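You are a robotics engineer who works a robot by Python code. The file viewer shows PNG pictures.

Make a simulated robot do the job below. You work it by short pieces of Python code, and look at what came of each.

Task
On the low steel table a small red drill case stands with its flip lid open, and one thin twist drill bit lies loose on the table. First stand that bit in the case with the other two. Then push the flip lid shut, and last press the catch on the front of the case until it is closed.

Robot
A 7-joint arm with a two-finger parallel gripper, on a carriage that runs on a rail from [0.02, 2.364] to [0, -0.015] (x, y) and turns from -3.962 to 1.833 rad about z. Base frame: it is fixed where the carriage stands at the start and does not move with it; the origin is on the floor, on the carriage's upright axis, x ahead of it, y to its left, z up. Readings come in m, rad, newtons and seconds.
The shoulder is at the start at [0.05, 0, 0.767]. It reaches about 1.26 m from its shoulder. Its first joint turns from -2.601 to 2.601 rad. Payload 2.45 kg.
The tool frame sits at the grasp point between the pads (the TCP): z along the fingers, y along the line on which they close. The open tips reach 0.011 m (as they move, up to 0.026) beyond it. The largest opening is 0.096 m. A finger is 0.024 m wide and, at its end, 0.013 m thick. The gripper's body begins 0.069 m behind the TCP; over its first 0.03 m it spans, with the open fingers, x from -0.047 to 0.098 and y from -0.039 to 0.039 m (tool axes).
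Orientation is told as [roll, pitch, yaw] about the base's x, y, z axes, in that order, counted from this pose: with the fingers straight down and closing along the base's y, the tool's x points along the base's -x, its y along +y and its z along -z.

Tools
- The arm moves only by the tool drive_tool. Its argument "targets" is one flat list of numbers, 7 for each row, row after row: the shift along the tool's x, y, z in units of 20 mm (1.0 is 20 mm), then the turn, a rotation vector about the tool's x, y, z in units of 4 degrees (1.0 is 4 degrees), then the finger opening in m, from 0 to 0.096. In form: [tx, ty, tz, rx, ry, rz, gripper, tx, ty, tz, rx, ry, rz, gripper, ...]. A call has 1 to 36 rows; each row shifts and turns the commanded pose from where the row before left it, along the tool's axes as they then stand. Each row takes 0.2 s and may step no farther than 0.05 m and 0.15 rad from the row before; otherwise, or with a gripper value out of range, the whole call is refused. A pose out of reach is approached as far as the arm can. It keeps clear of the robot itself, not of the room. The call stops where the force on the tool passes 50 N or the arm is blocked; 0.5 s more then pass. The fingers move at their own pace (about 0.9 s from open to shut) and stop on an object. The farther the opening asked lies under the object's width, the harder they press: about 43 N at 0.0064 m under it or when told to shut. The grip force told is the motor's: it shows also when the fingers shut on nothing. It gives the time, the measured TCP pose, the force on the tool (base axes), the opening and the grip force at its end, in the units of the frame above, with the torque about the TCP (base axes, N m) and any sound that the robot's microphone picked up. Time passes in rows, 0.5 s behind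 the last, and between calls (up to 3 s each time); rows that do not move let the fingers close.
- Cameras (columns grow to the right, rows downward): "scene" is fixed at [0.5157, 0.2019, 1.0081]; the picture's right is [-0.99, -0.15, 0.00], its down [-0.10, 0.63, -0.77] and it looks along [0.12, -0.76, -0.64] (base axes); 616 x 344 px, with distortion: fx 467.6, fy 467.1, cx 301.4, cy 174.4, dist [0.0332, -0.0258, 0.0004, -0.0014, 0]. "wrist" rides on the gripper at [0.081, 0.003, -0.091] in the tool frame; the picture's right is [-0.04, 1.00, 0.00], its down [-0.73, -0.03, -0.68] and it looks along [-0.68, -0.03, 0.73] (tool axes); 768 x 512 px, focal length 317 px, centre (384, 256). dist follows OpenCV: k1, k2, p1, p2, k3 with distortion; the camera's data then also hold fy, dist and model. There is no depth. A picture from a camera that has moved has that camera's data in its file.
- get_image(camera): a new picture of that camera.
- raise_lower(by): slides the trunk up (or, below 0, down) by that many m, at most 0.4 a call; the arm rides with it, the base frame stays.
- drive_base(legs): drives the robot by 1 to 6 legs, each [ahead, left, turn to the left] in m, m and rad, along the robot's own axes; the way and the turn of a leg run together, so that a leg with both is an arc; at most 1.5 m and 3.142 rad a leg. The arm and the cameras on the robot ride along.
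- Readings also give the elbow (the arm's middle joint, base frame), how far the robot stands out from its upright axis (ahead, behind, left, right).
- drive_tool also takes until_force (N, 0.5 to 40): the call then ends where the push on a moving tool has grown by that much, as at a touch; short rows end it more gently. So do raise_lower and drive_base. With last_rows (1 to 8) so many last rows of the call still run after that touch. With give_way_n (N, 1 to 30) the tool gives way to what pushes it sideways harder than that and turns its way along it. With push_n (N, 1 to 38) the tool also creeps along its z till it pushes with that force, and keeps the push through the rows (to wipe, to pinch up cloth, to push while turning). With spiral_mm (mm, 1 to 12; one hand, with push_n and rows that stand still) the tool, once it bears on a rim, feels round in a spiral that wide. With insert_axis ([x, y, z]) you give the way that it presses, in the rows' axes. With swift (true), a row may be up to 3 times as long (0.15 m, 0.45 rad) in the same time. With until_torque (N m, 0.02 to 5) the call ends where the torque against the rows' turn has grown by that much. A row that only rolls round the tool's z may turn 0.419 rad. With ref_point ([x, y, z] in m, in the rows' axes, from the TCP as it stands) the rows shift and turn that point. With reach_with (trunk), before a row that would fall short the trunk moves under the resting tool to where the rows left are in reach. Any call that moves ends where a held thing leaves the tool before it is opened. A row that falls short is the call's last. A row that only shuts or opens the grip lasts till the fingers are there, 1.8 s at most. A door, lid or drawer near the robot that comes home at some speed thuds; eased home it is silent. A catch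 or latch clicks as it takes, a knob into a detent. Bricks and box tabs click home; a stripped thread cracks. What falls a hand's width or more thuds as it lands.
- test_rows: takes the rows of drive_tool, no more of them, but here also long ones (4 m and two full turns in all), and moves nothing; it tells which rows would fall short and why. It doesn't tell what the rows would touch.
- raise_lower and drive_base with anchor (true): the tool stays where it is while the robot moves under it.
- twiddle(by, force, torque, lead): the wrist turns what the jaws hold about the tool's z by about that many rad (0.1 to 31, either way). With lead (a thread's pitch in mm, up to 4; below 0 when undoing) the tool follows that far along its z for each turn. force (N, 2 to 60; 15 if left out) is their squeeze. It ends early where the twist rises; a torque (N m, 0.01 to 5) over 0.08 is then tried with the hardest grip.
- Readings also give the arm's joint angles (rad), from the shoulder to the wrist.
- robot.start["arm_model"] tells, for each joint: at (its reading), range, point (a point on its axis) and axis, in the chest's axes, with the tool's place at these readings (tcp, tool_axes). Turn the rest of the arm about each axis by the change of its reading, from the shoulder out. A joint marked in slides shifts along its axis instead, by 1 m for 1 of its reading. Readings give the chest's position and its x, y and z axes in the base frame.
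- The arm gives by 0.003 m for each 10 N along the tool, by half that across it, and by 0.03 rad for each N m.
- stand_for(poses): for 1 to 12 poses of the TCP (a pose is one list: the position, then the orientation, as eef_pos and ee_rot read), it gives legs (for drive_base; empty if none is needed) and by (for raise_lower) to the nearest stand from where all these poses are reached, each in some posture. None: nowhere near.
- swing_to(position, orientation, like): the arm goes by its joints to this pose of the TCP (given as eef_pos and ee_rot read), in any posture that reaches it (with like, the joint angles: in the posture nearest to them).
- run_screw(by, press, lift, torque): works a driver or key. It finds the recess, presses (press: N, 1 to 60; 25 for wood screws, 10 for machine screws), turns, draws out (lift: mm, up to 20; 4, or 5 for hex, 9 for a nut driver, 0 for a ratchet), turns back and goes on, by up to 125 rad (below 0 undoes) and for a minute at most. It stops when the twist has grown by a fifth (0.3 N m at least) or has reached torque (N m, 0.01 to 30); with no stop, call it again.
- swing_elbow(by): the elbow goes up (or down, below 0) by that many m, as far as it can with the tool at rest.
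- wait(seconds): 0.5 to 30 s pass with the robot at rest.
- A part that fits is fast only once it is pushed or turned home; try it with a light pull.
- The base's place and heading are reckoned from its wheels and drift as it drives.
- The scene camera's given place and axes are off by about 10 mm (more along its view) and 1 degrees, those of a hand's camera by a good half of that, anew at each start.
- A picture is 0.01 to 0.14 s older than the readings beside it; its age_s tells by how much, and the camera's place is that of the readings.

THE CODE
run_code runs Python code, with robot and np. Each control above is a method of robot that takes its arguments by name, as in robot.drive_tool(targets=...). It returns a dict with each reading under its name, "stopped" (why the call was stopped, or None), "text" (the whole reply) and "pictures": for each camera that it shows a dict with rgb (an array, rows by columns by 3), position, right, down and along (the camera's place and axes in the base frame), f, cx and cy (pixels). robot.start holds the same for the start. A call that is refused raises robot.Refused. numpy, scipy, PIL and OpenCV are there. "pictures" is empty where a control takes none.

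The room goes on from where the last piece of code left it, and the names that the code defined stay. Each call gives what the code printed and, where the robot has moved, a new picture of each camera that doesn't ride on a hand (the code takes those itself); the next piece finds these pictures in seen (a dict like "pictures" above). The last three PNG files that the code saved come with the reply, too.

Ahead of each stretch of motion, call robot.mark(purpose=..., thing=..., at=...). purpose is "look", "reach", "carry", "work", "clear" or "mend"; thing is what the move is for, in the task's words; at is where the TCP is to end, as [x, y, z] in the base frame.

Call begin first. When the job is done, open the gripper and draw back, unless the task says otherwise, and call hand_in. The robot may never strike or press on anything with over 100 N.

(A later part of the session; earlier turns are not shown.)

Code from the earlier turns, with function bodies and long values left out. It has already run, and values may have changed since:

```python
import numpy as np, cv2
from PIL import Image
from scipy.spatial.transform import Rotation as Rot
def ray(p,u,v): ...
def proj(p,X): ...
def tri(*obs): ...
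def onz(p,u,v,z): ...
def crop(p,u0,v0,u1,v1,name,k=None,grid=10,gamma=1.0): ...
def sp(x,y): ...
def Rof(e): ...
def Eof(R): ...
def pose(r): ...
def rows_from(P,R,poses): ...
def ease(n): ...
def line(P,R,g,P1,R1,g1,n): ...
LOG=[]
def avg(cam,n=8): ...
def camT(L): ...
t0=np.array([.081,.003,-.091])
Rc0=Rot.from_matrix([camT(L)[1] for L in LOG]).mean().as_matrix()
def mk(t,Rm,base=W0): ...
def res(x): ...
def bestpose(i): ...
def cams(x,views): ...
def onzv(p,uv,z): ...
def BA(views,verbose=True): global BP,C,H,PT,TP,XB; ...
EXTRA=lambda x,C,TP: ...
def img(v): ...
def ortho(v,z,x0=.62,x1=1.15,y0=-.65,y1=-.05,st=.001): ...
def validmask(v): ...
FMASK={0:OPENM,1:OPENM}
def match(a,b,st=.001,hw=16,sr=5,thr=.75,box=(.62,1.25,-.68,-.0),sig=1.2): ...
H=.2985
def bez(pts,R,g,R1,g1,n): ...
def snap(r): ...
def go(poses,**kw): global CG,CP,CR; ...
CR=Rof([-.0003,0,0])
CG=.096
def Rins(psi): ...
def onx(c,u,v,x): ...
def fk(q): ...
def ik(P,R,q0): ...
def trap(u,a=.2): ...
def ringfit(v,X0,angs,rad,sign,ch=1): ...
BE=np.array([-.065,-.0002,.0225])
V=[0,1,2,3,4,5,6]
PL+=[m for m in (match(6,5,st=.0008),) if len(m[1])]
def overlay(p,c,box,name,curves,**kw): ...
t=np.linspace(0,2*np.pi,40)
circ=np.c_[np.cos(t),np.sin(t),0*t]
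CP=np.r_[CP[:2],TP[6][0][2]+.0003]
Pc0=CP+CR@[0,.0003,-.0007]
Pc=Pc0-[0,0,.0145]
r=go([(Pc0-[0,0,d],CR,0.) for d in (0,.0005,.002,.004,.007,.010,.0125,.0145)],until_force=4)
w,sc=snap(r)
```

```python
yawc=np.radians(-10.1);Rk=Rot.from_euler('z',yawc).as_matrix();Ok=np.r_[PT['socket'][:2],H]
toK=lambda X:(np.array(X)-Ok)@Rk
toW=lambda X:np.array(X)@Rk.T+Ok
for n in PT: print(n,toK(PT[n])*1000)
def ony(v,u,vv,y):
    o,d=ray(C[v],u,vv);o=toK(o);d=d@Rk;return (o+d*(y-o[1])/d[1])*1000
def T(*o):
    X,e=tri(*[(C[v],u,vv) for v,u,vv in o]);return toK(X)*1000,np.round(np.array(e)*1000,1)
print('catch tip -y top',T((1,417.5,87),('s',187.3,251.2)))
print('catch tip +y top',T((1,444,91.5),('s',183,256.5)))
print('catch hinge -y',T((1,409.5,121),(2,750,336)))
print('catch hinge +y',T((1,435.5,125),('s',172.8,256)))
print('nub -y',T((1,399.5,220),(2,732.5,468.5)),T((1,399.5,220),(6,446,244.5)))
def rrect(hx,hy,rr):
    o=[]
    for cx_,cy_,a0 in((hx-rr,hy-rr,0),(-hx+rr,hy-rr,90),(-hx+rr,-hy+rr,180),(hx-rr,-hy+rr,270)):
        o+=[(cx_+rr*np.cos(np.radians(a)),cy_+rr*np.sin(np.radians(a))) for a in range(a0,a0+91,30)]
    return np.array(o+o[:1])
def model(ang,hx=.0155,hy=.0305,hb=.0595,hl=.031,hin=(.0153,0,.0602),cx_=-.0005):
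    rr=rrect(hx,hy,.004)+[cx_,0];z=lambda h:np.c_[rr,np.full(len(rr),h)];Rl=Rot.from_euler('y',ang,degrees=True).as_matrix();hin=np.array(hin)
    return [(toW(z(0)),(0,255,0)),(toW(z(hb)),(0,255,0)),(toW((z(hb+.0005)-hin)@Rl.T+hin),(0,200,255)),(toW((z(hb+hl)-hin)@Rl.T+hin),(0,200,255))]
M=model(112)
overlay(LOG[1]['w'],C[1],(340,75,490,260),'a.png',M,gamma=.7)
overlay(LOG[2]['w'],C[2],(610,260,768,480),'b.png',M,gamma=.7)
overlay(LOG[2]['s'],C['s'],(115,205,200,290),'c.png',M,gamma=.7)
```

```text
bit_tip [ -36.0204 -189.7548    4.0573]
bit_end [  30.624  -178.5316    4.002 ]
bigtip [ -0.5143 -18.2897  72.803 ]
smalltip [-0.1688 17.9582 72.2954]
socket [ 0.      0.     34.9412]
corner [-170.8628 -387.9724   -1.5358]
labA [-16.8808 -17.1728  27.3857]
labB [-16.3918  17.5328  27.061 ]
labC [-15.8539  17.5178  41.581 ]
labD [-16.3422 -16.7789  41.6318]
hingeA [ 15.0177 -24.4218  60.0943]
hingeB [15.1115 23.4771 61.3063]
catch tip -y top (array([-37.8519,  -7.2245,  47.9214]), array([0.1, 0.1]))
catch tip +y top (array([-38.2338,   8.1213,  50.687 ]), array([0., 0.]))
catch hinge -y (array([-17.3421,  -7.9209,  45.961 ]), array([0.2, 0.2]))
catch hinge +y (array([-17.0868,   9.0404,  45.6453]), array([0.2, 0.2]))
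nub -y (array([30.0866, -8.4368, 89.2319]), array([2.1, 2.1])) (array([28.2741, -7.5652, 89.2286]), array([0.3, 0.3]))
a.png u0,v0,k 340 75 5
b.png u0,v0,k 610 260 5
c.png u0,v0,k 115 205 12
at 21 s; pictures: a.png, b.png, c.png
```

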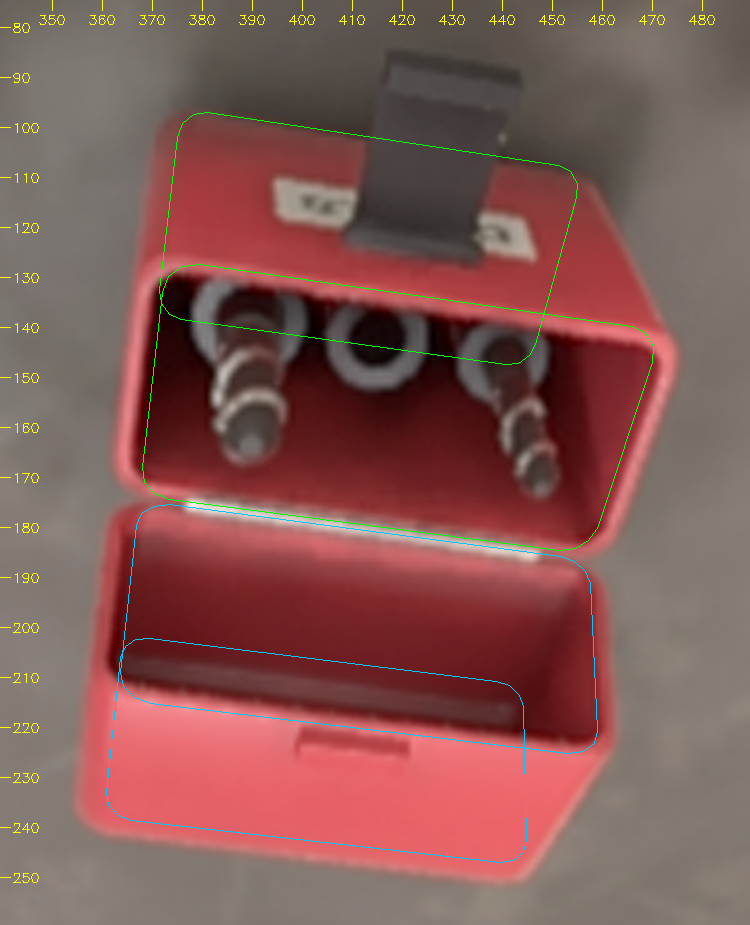

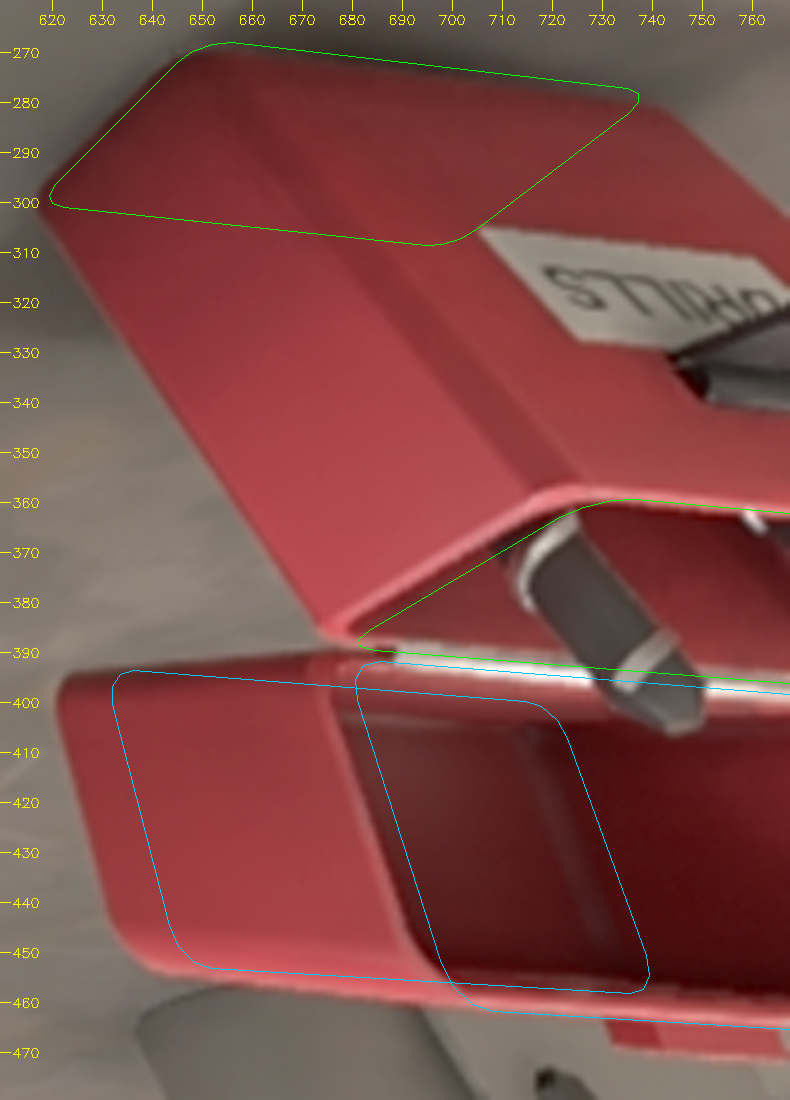

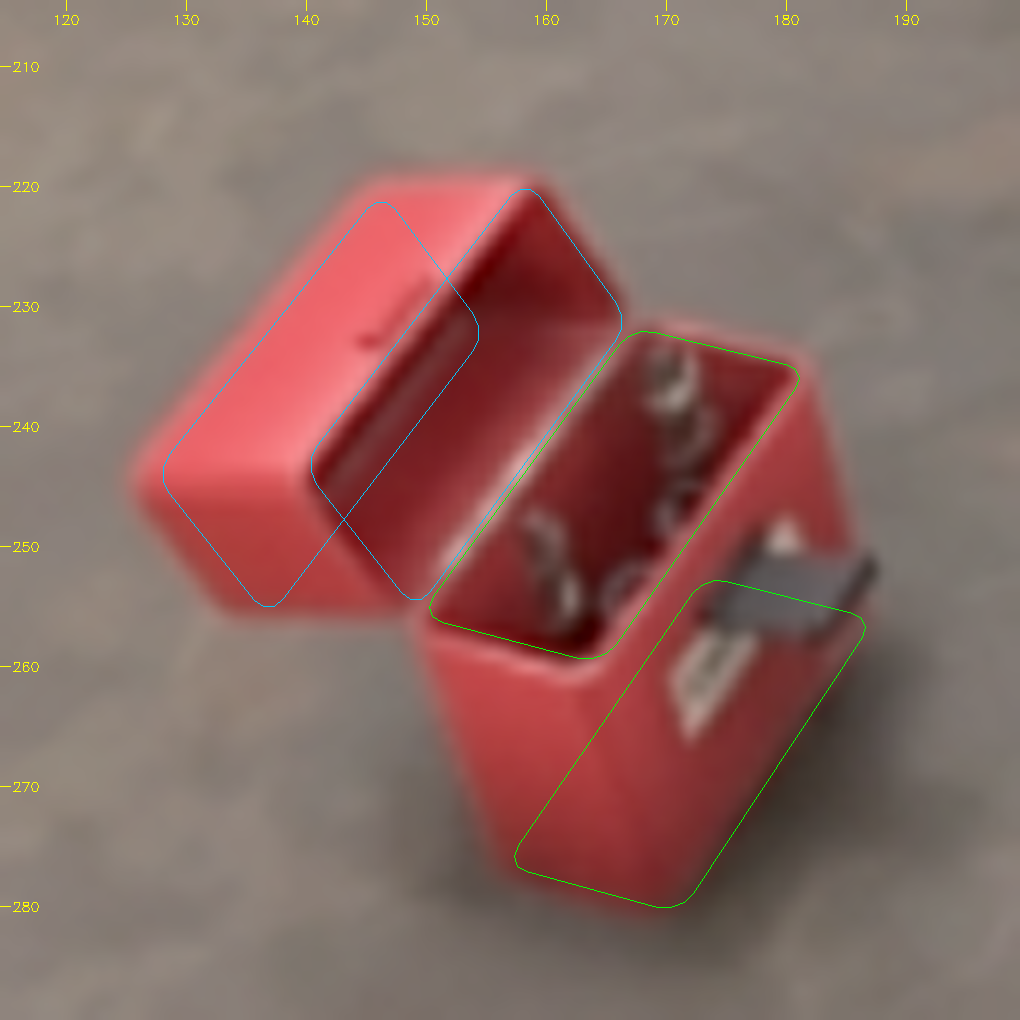

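```python
robot.mark(purpose='clear',thing='twist drill bit',at=CP.tolist())
r=go([(CP,CR,.014)])
w,sc=snap(r)
crop(w,320,200,470,350,'a.png',gamma=.55)
crop(sc,115,190,235,290,'c.png',gamma=.7)
tc=t0+XB[:3];Rc=Rot.from_rotvec(XB[3:6]).as_matrix()@Rc0
def camof(i):
    P,R=bestpose(i);c=mk(P+R@tc,R@Rc);c['cx']-=.5;c['cy']-=.5;return c
print([proj(camof(8),toW([0,0,z])) for z in(.0725,.08,.088)])
```

```text
noise 2.2421196232235605
noise 0.5376082022763615
LOG 8 None
clock: 21.4
eef_pos: [0.8424, -0.3477, 0.3859]
ee_rot: [1.299, 1.57, -0.972]
ft_force: [0.5, 0.8, 1.0]
mean force: [-0.03, -0.01, 0.22]
torque: [-0.02, 0.0, 0.04]
opening: 0.0141
gripper_force: 0.0
joint angles: [0.667, 1.14, 0.227, 0.227, 1.585, -1.541, 1.138]
elbow: [0.6309, -0.4563, 0.4273]
joints allow a turn about the tool's z of: [1.745, -4.014]
cmd [ 0.8423 -0.3474  0.3864] meas-cmd [ 0.0001 -0.0009 -0.0003] [-0.0013  0.     -0.0021]
a.png u0,v0,k 320 200 7
c.png u0,v0,k 115 190 10
[array([388.637 , 258.8884]), array([388.2461, 247.5337]), array([387.7997, 234.566 ])]
at 21 s; pictures: scene, a.png, c.png
```

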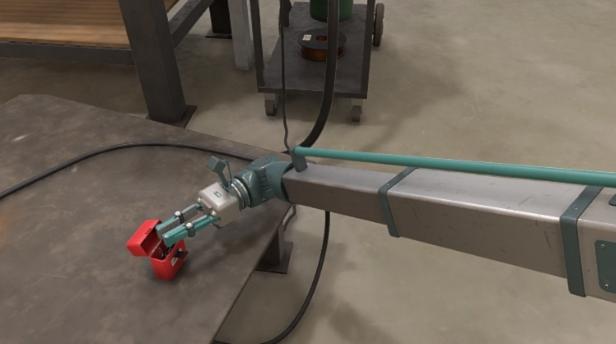

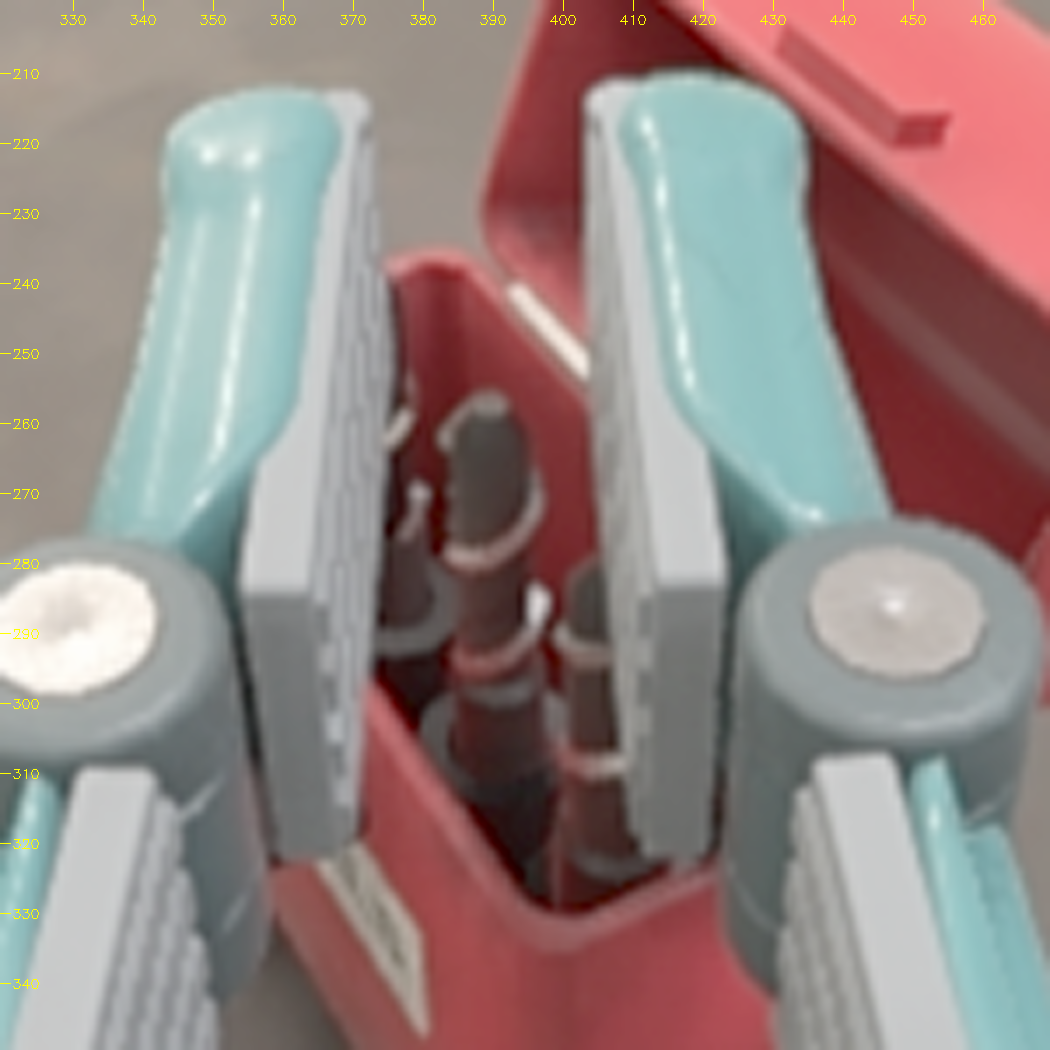

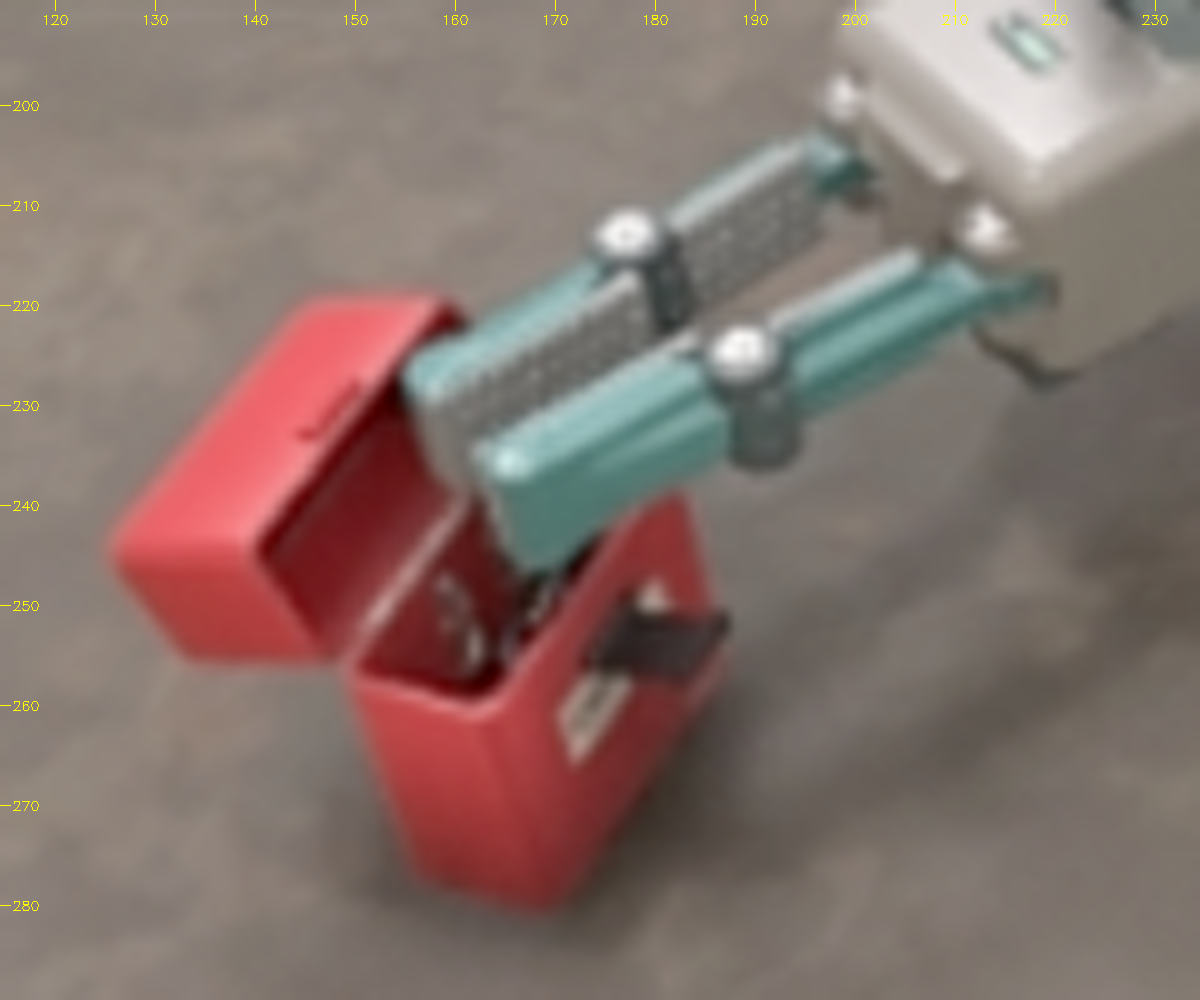

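```python
for nm,uv,x in [('kn14',(447,286),.0145),('kn96',(593,323.5),.0145),('lp14a',(436,308),.011),('lp96a',(559,333),.011),('lp96b',(499,411),.011),('tip96',(505.5,231.5),.0117),('tip14',(403.5,212),.0117),('out14',(435,221),.0117)]: print(nm,onx(C['t'],*uv,x))
def reach(g): L=.0536;return .0256-(L-np.sqrt(L*L-(g/2-.01)**2))
def grid3(xs,ys,zs): return np.array(np.meshgrid(xs,ys,zs)).reshape(3,-1).T
ls=np.linspace
def handpts(g):
    re=reach(g);o={}
    for sg,nm in((1,'+'),(-1,'-')):
        o['tip'+nm]=grid3(ls(-.012,.012,13),sg*ls(g/2,g/2+.013,5),ls(re-.043,re,23))
        kn=np.array([g/2+.0135,re-.044]);pv=np.array([.0235,-.072])
        a=[[x,sg*(kn[0]+.008*np.cos(t)),kn[1]+.008*np.sin(t)] for x in ls(-.0145,.0145,7) for t in ls(0,6.28,12)]
        d=(pv-kn)/np.linalg.norm(pv-kn);nn=np.array([d[1],-d[0]])
        a+=[[x,sg*q_[0],q_[1]] for x in ls(-.012,.012,5) for k in ls(.15,1,12) for e in(-.007,0,.011) for q_ in [kn+(pv-kn)*k+nn*e]]
        o['link'+nm]=np.array(a)
    o['body']=grid3(ls(-.047,.11,20),ls(-.039,.039,12),[-.069,-.1,-.13])
    return o
HIN=np.array([.0153,0,.0605]);CH=np.array([-.0173,0,.046])
def sdbox(X,lo,hi):
    lo=np.array(lo);hi=np.array(hi);q=abs(X-(lo+hi)/2)-(hi-lo)/2;return np.linalg.norm(np.maximum(q,0),axis=1)+np.minimum(q.max(1),0)
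def clear(P,R,g,lid,cat=0):
    out={}
    for nm,X in handpts(g).items():
        X=toK(P+X@R.T)
        d={'body':sdbox(X,[-.0163,-.0335,0],[.0155,.0335,.06]).min(),'bits':sdbox(X,[-.004,-.023,0],[.004,.023,.073]).min(),
        'lid':sdbox((X-HIN)@Rot.from_euler('y',lid,degrees=True).as_matrix(),[-.0315,-.0335,0],[0,.0335,.034]).min(),
        'catch':sdbox((X-CH)@Rot.from_euler('y',cat,degrees=True).as_matrix(),[-.0225,-.008,-.0015],[0,.008,.003]).min(),'table':X[:,2].min()}
        k=min(d,key=d.get);out[nm]=f'{k} {d[k]*1000:.1f}'
    return out
be=np.radians(30);zt=Rk@[0,np.cos(be),-np.sin(be)];xt=Rk@[0,np.sin(be),np.cos(be)];RL=np.array([xt,np.cross(zt,xt),zt]).T;print(RL[:,1])
GL=.084
def rear(x,z,g=GL,y=0.): return toW([x,y,z])-RL@[-.012,g/2,reach(g)]   # rear pad's lowest corner at x,z (case frame)
Pl=rear(.063,.068)
n=14;up=CP+[0,0,.055]
path=bez([CP,up,Pl+Rk@[.006,0,.07],Pl],CR,CG,RL,GL,n)
rv=Rot.from_matrix(CR.T@RL).as_rotvec();u=trap(np.clip((np.arange(1,n+1)-1)/10,0,1));gs=np.interp(np.arange(1,n+1),[4,9],[.014,GL])
path=[(p_,CR@Rot.from_rotvec(rv*k).as_matrix(),g) for (p_,_,_),k,g in zip(path,u,gs)]
for i,(p_,R_,g) in enumerate(path): print(toK(p_),round(g,3),clear(p_,R_,g,110),clear(p_,R_,gs[min(i+1,n-1)],110)['tip+'])
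print(robot.test_rows(targets=rows_from(CP,CR,path))['text'])
M=model(110,hx=.0158,hy=.0333,hb=.06,hl=.0345,hin=HIN)
overlay(LOG[4]['w'],C[4],(350,240,510,430),'a.png',M,gamma=.7)
overlay(LOG[2]['w'],C[2],(610,260,768,480),'b.png',M,gamma=.7)
```

```text
kn14 [ 0.0145  0.0195 -0.0219]
kn96 [ 0.0145  0.0597 -0.0376]
lp14a [ 0.011   0.0154 -0.0282]
lp96a [ 0.011   0.0508 -0.0384]
lp96b [ 0.011   0.0273 -0.0606]
tip96 [0.0117 0.0481 0.0099]
tip14 [0.0117 0.007  0.0257]
out14 [0.0117 0.0203 0.0183]
[ 0.9845 -0.1754  0.    ]
[-0.0113 -0.0191  0.0893] 0.014 {'tip+': 'lid 2.5', 'link+': 'bits 14.6', 'tip-': 'bits 4.4', 'link-': 'body 20.5', 'body': 'table 42.3'} lid 2.5
[-0.011  -0.019   0.0957] 0.014 {'tip+': 'lid 4.5', 'link+': 'bits 16.8', 'tip-': 'bits 10.3', 'link-': 'body 25.5', 'body': 'table 49.7'} lid 4.5
[-0.0098 -0.0186  0.1047] 0.014 {'tip+': 'lid 6.9', 'link+': 'lid 20.0', 'tip-': 'bits 18.0', 'link-': 'bits 30.9', 'body': 'body 55.8'} lid 6.9
[-0.0074 -0.0178  0.1145] 0.014 {'tip+': 'lid 11.2', 'link+': 'lid 20.9', 'tip-': 'bits 26.1', 'link-': 'bits 36.4', 'body': 'body 59.1'} lid 9.9
[-0.0036 -0.0166  0.1235] 0.028 {'tip+': 'lid 17.5', 'link+': 'lid 23.7', 'tip-': 'bits 33.7', 'link-': 'bits 45.6', 'body': 'body 64.5'} lid 17.7
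[ 0.0015 -0.0149  0.1302] 0.042 {'tip+': 'lid 23.0', 'link+': 'lid 30.9', 'tip-': 'bits 39.6', 'link-': 'bits 53.0', 'body': 'lid 68.6'} lid 24.9
[ 0.0071 -0.013   0.1333] 0.056 {'tip+': 'lid 28.2', 'link+': 'lid 38.4', 'tip-': 'bits 42.6', 'link-': 'bits 57.6', 'body': 'lid 67.7'} lid 31.5
[ 0.0125 -0.0111  0.1322] 0.07 {'tip+': 'lid 30.9', 'link+': 'lid 44.1', 'tip-': 'bits 42.8', 'link-': 'bits 59.6', 'body': 'lid 66.5'} lid 34.9
[ 0.017  -0.0095  0.1268] 0.084 {'tip+': 'lid 30.2', 'link+': 'lid 46.4', 'tip-': 'bits 41.0', 'link-': 'bits 59.8', 'body': 'lid 64.5'} lid 30.2
[ 0.02   -0.0082  0.118 ] 0.084 {'tip+': 'lid 22.0', 'link+': 'lid 40.0', 'tip-': 'bits 32.4', 'link-': 'bits 52.1', 'body': 'lid 60.7'} lid 22.0
[ 0.0214 -0.0075  0.1072] 0.084 {'tip+': 'lid 12.1', 'link+': 'lid 30.9', 'tip-': 'bits 23.3', 'link-': 'bits 43.0', 'body': 'lid 55.1'} lid 12.1
[ 0.0216 -0.0071  0.0968] 0.084 {'tip+': 'lid 5.6', 'link+': 'lid 22.1', 'tip-': 'bits 17.4', 'link-': 'bits 35.3', 'body': 'lid 49.6'} lid 5.6
[ 0.0212 -0.007   0.0889] 0.084 {'tip+': 'lid 5.2', 'link+': 'lid 16.0', 'tip-': 'body 11.9', 'link-': 'bits 30.0', 'body': 'lid 45.5'} lid 5.2
[ 0.021  -0.007   0.0859] 0.084 {'tip+': 'lid 5.0', 'link+': 'lid 13.2', 'tip-': 'body 9.3', 'link-': 'body 28.0', 'body': 'lid 44.1'} lid 5.0
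every row is in reach
a.png u0,v0,k 350 240 5
b.png u0,v0,k 610 260 5
at 21 s; pictures: scene, a.png, b.png
```

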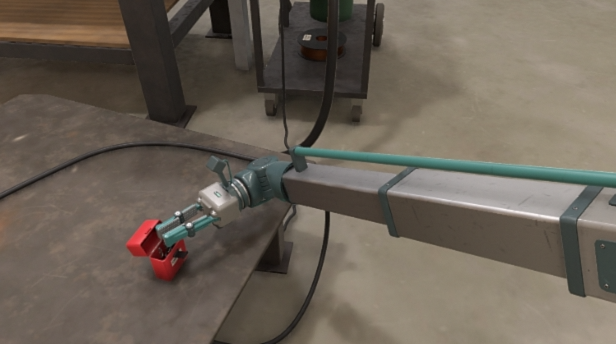

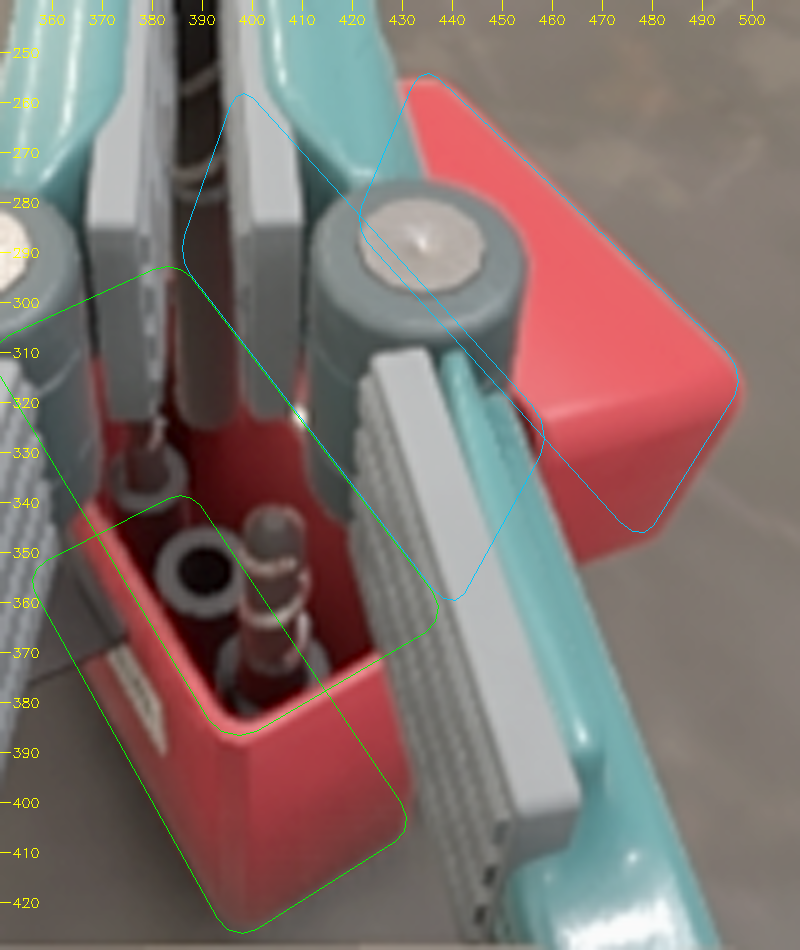

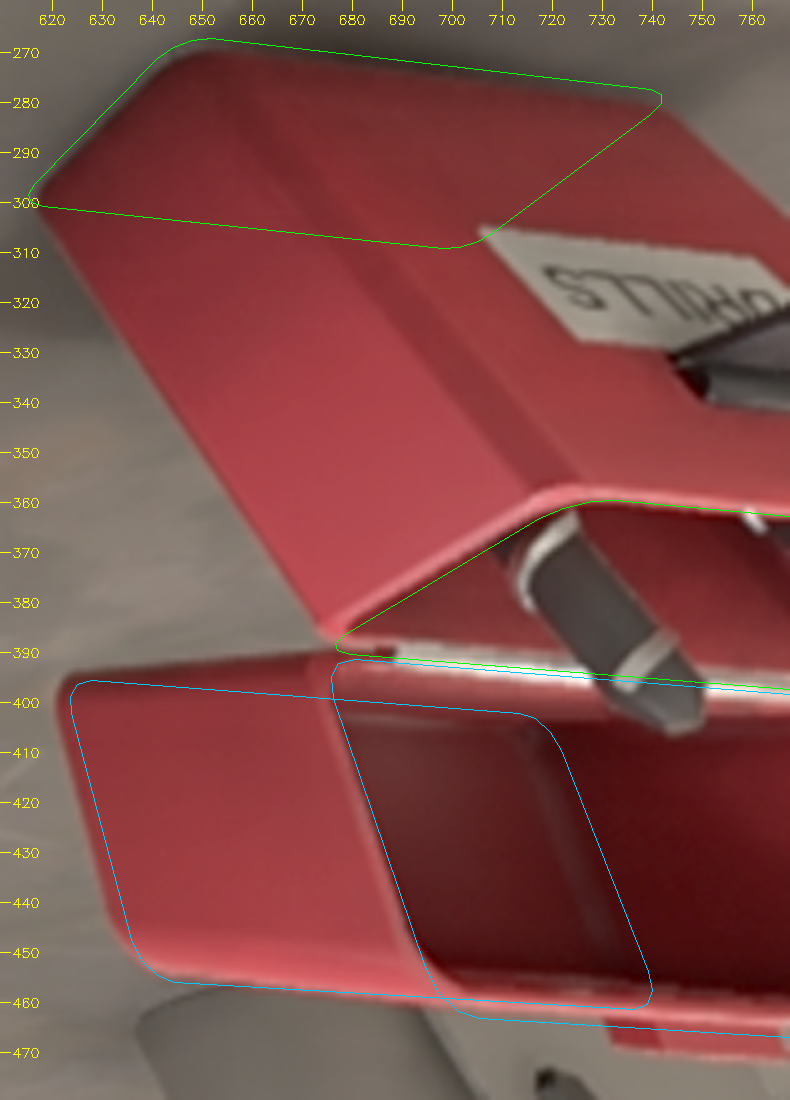

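```python
GL=.086
def rear(x,z,g=GL,y=0.): return toW([x,y,z])-RL@[-.012,g/2,reach(g)]
Pl=rear(.063,.060)
n=14
path=bez([CP,CP+[0,0,.045],Pl+Rk@[.007,0,.07],Pl],CR,CG,RL,GL,n)
gs=np.interp(np.arange(1,n+1),[4,9],[.014,GL])
path=[(p_,CR@Rot.from_rotvec(rv*k).as_matrix(),g) for (p_,_,_),k,g in zip(path,u,gs)]
mn=[min(float(v.split()[1]) for v in clear(*q_,111).values()) for q_ in path];print(mn)
assert min(mn)>2
robot.mark(purpose='reach',thing='flip lid',at=Pl.tolist())
r=go(path)
w,sc=snap(r)
overlay(w,camof(9),(200,150,600,450),'a.png',M,gamma=.8,grid=50)
crop(sc,100,170,235,290,'c.png',gamma=.7)
```

```text
[2.6, 4.3, 6.3, 8.0, 11.6, 16.0, 21.1, 23.8, 23.3, 15.1, 6.5, 5.4, 4.9, 4.7]
noise 5.926002368279292
noise 0.5377100706939271
LOG 9 None
clock: 24.6
eef_pos: [0.8741, -0.3403, 0.3759]
ee_rot: [-0.002, 1.048, -1.755]
ft_force: [0.3, -0.3, 0.4]
torque: [-0.04, 0.0, 0.01]
opening: 0.0857
gripper_force: 0.1
joint angles: [0.586, 1.281, 0.265, 0.265, 0.944, -1.759, 1.112]
elbow: [0.7604, -0.4717, 0.5156]
joints allow a turn about the tool's z of: [1.745, -4.014]
cmd [ 0.8753 -0.3403  0.377 ] meas-cmd [-0.0015 -0.0001 -0.0003] [ 0.0011  0.0016 -0.0054]
a.png u0,v0,k 200 150 3
c.png u0,v0,k 100 170 9
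at 25 s; pictures: scene, a.png, c.png
```

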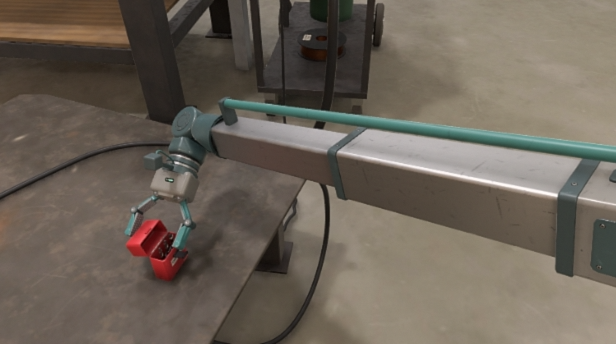

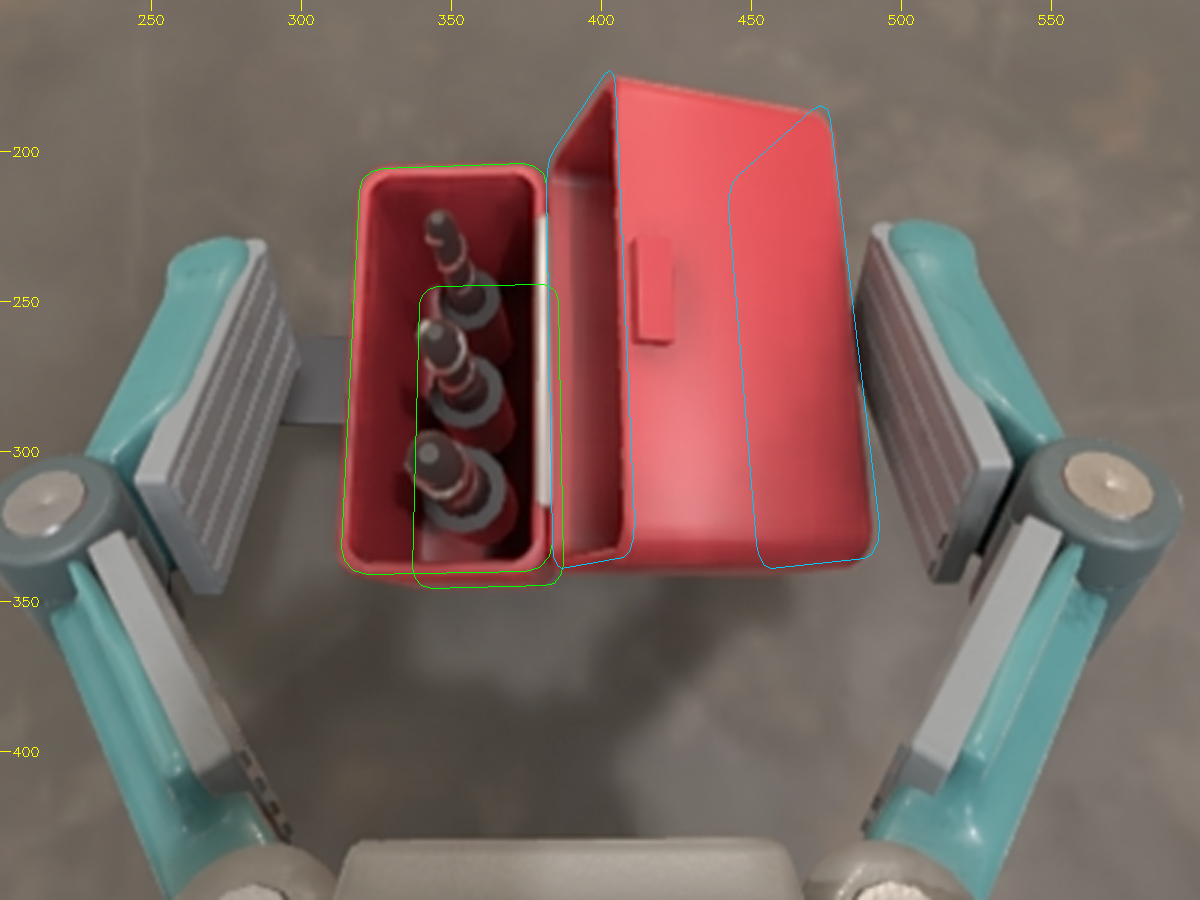

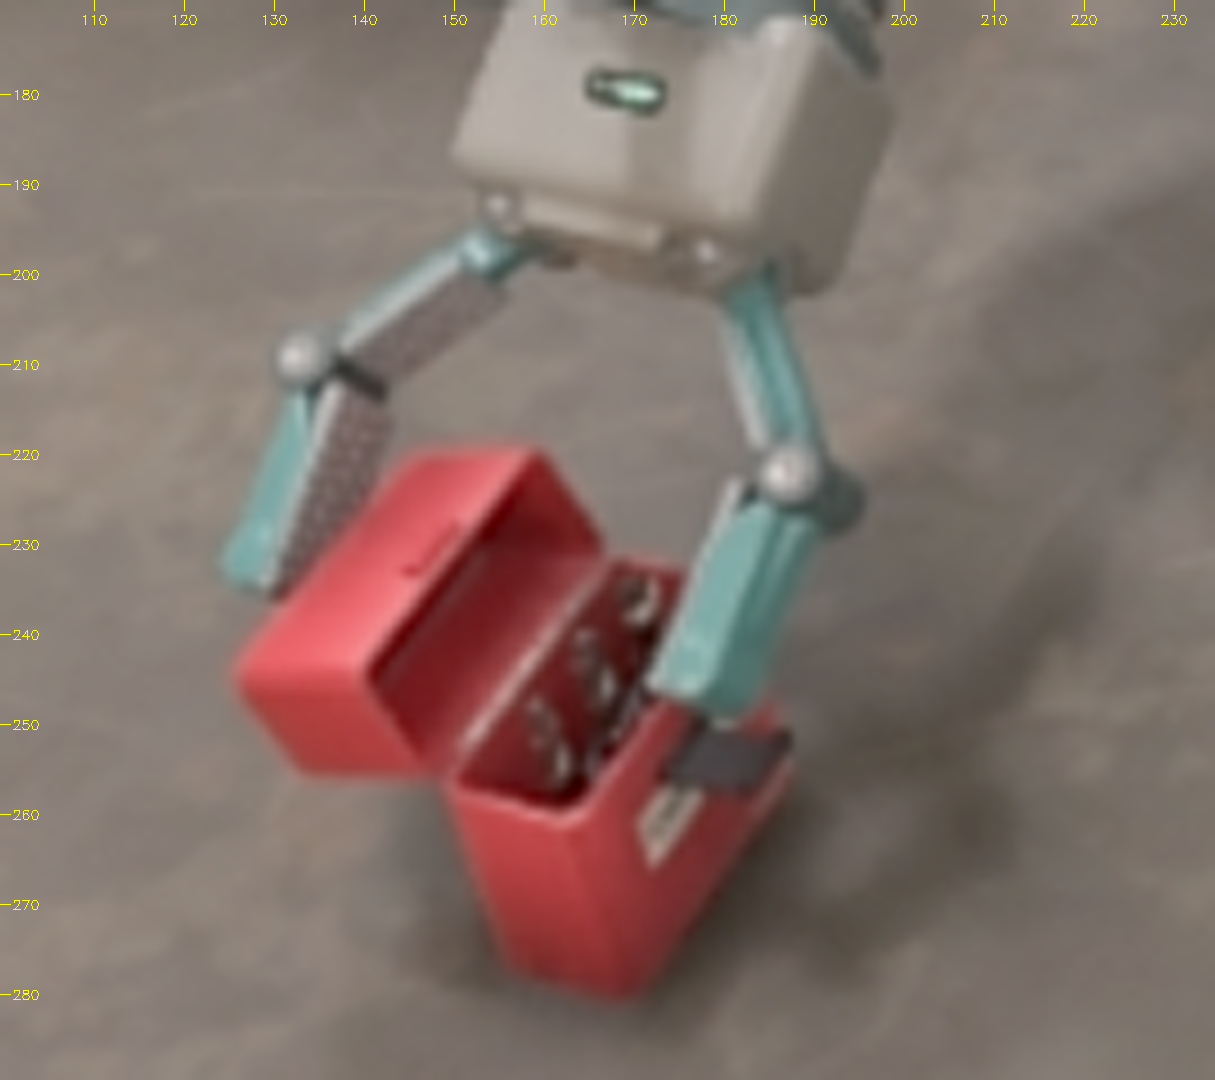

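```python
def lidpt(th,hl=.0345):
    t=np.radians(th)
    if th>=90:
        d=np.interp(th,[90,111],[.012,.016]);return HIN[0]-.0315*np.cos(t)+hl*np.sin(t),HIN[2]+.0315*np.sin(t)+hl*np.cos(t)-d
    s_=np.interp(th,[0,90],[.0265,.0195]);return HIN[0]-s_*np.cos(t)+hl*np.sin(t),HIN[2]+s_*np.sin(t)+hl*np.cos(t)
ths=[111,107,102,96,90,83,76,69,62,56]
path=[(rear(*lidpt(t)),RL,GL) for t in ths]
for t in ths+[40,20,0]: print(t,np.round(lidpt(t),4),clear(rear(*lidpt(t)),RL,GL,t))
robot.mark(purpose='work',thing='push the flip lid shut',at=rear(*lidpt(0)).tolist())
r=go(path,until_force=5)
w,sc=snap(r)
mm=lambda a:model(a,hx=.0158,hy=.0333,hb=.06,hl=.0345,hin=HIN)
overlay(w,camof(10),(200,150,600,450),'a.png',mm(56),gamma=.8,grid=50)
crop(sc,100,170,235,290,'c.png',gamma=.7)
```

```text
111 [0.0588 0.0615] {'tip+': 'lid 0.5', 'link+': 'lid 6.8', 'tip-': 'body 11.0', 'link-': 'body 26.0', 'body': 'lid 40.1'}
107 [0.0575 0.0653] {'tip+': 'lid 0.5', 'link+': 'lid 7.5', 'tip-': 'body 13.3', 'link-': 'body 30.0', 'body': 'lid 41.6'}
102 [0.0556 0.0699] {'tip+': 'lid 0.5', 'link+': 'lid 8.4', 'tip-': 'body 17.2', 'link-': 'body 34.8', 'body': 'lid 43.7'}
96 [0.0529 0.0751] {'tip+': 'lid 0.5', 'link+': 'lid 9.2', 'tip-': 'body 22.6', 'link-': 'bits 40.3', 'body': 'lid 45.9'}
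90 [0.0498 0.08  ] {'tip+': 'lid 0.5', 'link+': 'lid 10.0', 'tip-': 'body 28.2', 'link-': 'bits 45.5', 'body': 'lid 48.4'}
83 [0.0471 0.0846] {'tip+': 'lid 0.5', 'link+': 'lid 11.4', 'tip-': 'body 33.4', 'link-': 'lid 47.6', 'body': 'lid 48.7'}
76 [0.0438 0.0888] {'tip+': 'lid 0.5', 'link+': 'lid 12.4', 'tip-': 'body 38.8', 'link-': 'lid 49.7', 'body': 'lid 49.1'}
69 [0.0399 0.0926] {'tip+': 'lid 0.5', 'link+': 'lid 13.6', 'tip-': 'catch 44.0', 'link-': 'lid 52.8', 'body': 'lid 49.5'}
62 [0.0356 0.0958] {'tip+': 'lid 0.5', 'link+': 'lid 14.8', 'tip-': 'catch 48.0', 'link-': 'lid 56.3', 'body': 'lid 50.0'}
56 [0.0315 0.0982] {'tip+': 'lid 0.5', 'link+': 'lid 15.9', 'tip-': 'catch 51.3', 'link-': 'lid 59.8', 'body': 'lid 50.5'}
40 [0.0196 0.102 ] {'tip+': 'lid 0.5', 'link+': 'lid 18.6', 'tip-': 'catch 59.3', 'link-': 'lid 69.6', 'body': 'lid 51.9'}
20 [0.0037 0.1015] {'tip+': 'lid 0.5', 'link+': 'lid 19.1', 'tip-': 'catch 67.5', 'link-': 'lid 72.7', 'body': 'lid 53.5'}
0 [-0.0112  0.095 ] {'tip+': 'lid 0.5', 'link+': 'lid 16.4', 'tip-': 'catch 73.6', 'link-': 'lid 74.9', 'body': 'lid 54.5'}
noise 3.3589006895116054
noise 0.5376618012396343
LOG 10 None
clock: 27.2
eef_pos: [0.8437, -0.3349, 0.4139]
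ee_rot: [-0.001, 1.048, -1.755]
ft_force: [0.6, 0.8, 0.1]
torque: [0.03, -0.03, -0.03]
opening: 0.0857
gripper_force: 0.1
joint angles: [0.6, 1.311, 0.246, 0.246, 0.944, -1.785, 1.127]
elbow: [0.7317, -0.4684, 0.5466]
joints allow a turn about the tool's z of: [1.745, -4.014]
cmd [ 0.8444 -0.3348  0.4151] meas-cmd [-0.0007 -0.0006 -0.0008] [ 0.001   0.0018 -0.0054]
a.png u0,v0,k 200 150 3
c.png u0,v0,k 100 170 9
at 27 s; pictures: scene, a.png, c.png
```

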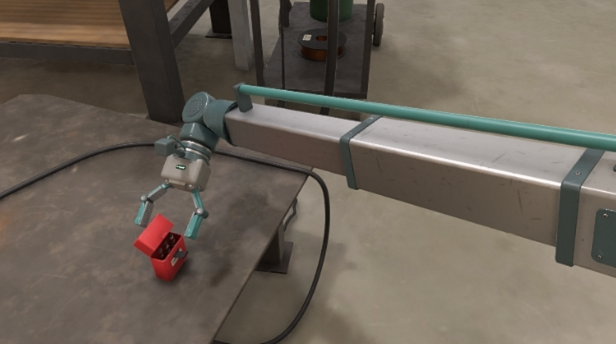

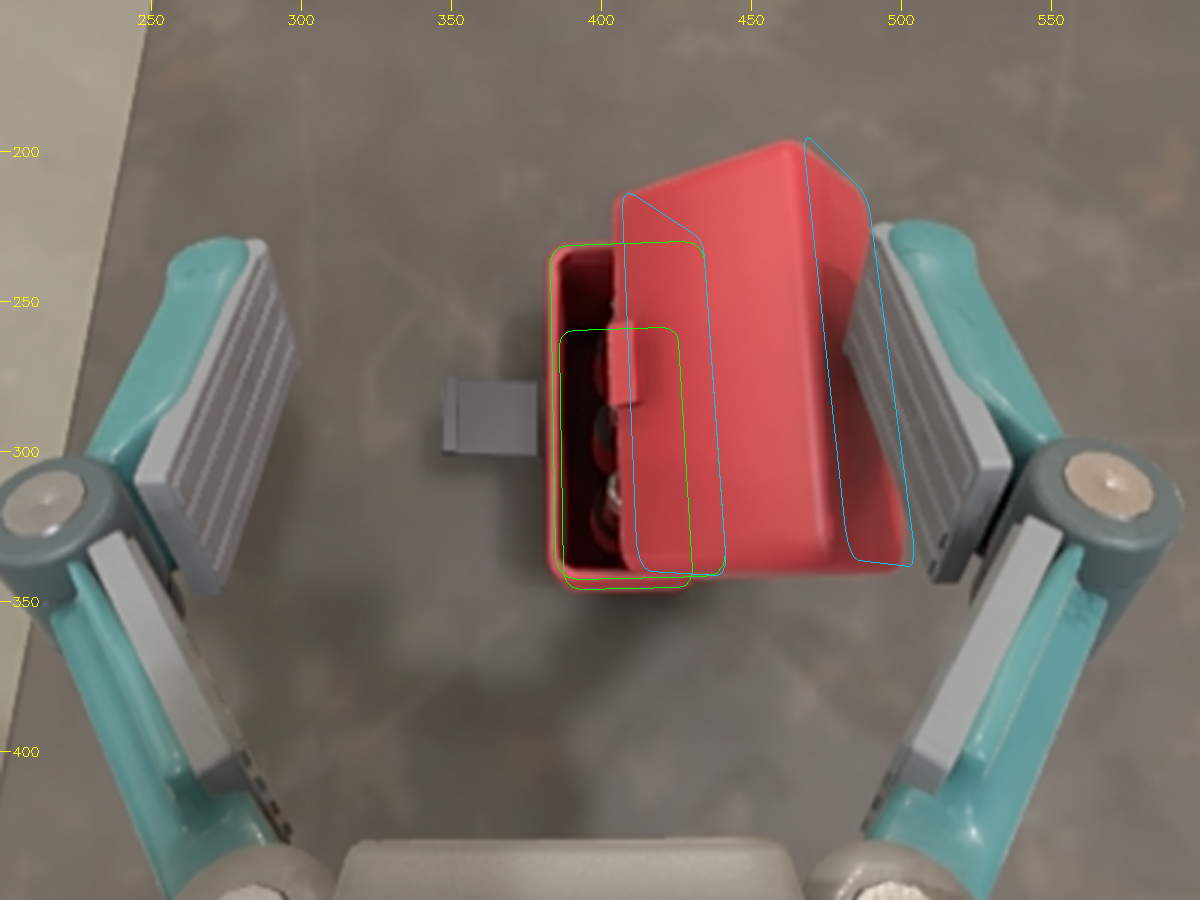

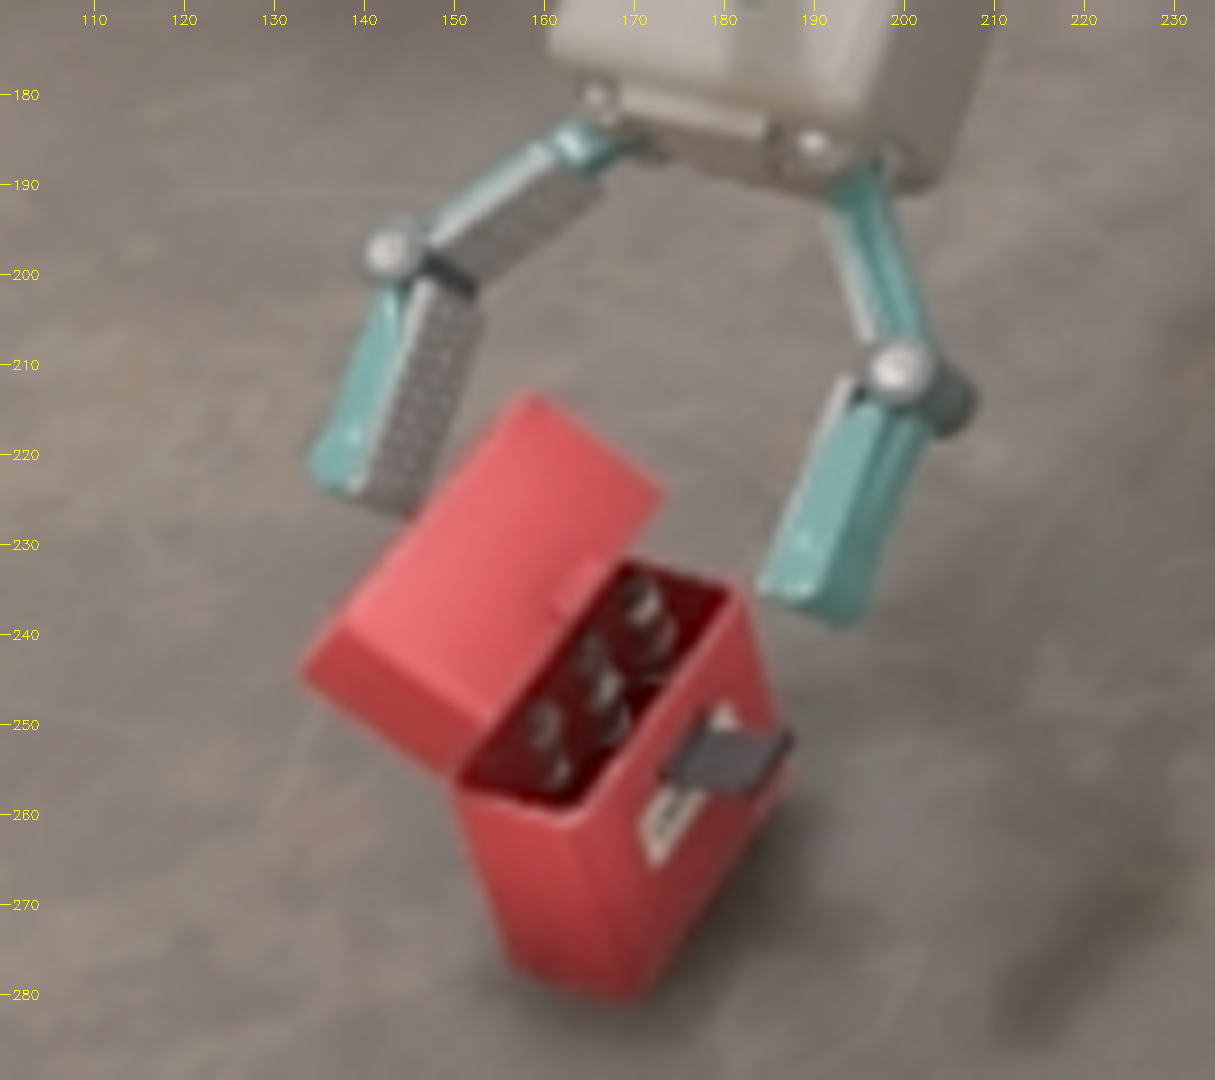

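```python
pts_=[lidpt(t) for t in (49,42,35,28,21,14,8)]+[(-.008,.0965),(-.009,.095),(-.0093,.0935),(-.0093,.092)]
path=[(rear(*q_),RL,GL) for q_ in pts_]
robot.mark(purpose='work',thing='push the flip lid shut',at=path[-2][0].tolist())
r=go(path,until_force=3)
w,sc=snap(r)
Pm,Rm=bestpose(11);print('corner',toK(Pm+Rm@[-.012,GL/2,reach(GL)]))
overlay(w,camof(11),(250,150,650,450),'a.png',mm(0),gamma=.8,grid=50)
overlay(sc,C['s'],(125,195,225,290),'c.png',[],gamma=.7)
```

```text
noise 4.965684443171833
noise 0.5382801083750897
LOG 11 stopped in row 11: the force on the tool changed by as much as was asked; the commanded pose now lies on the row's line, as far along as the tool got
clock: 30.1
eef_pos: [0.8042, -0.329, 0.413]
ee_rot: [0.004, 1.049, -1.747]
ft_force: [0.8, 0.5, 1.7]
torque: [-0.01, -0.08, 0.06]
opening: 0.0857
gripper_force: 0.3
joint angles: [0.62, 1.299, 0.229, 0.229, 0.935, -1.794, 1.105]
elbow: [0.6889, -0.4594, 0.5458]
joints allow a turn about the tool's z of: [1.745, -4.014]
heard: thud
stopped in row 11: the force on the tool changed by as much as was asked; the commanded pose now lies on the row's line, as far along as the tool got
cmd [ 0.8042 -0.3276  0.409 ] meas-cmd [-0.0001 -0.0016  0.0044] [ 0.001  -0.0017 -0.0029]
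corner [-0.0091 -0.0017  0.0964]
a.png u0,v0,k 250 150 3
c.png u0,v0,k 125 195 11
at 30 s; pictures: scene, a.png, c.png
```

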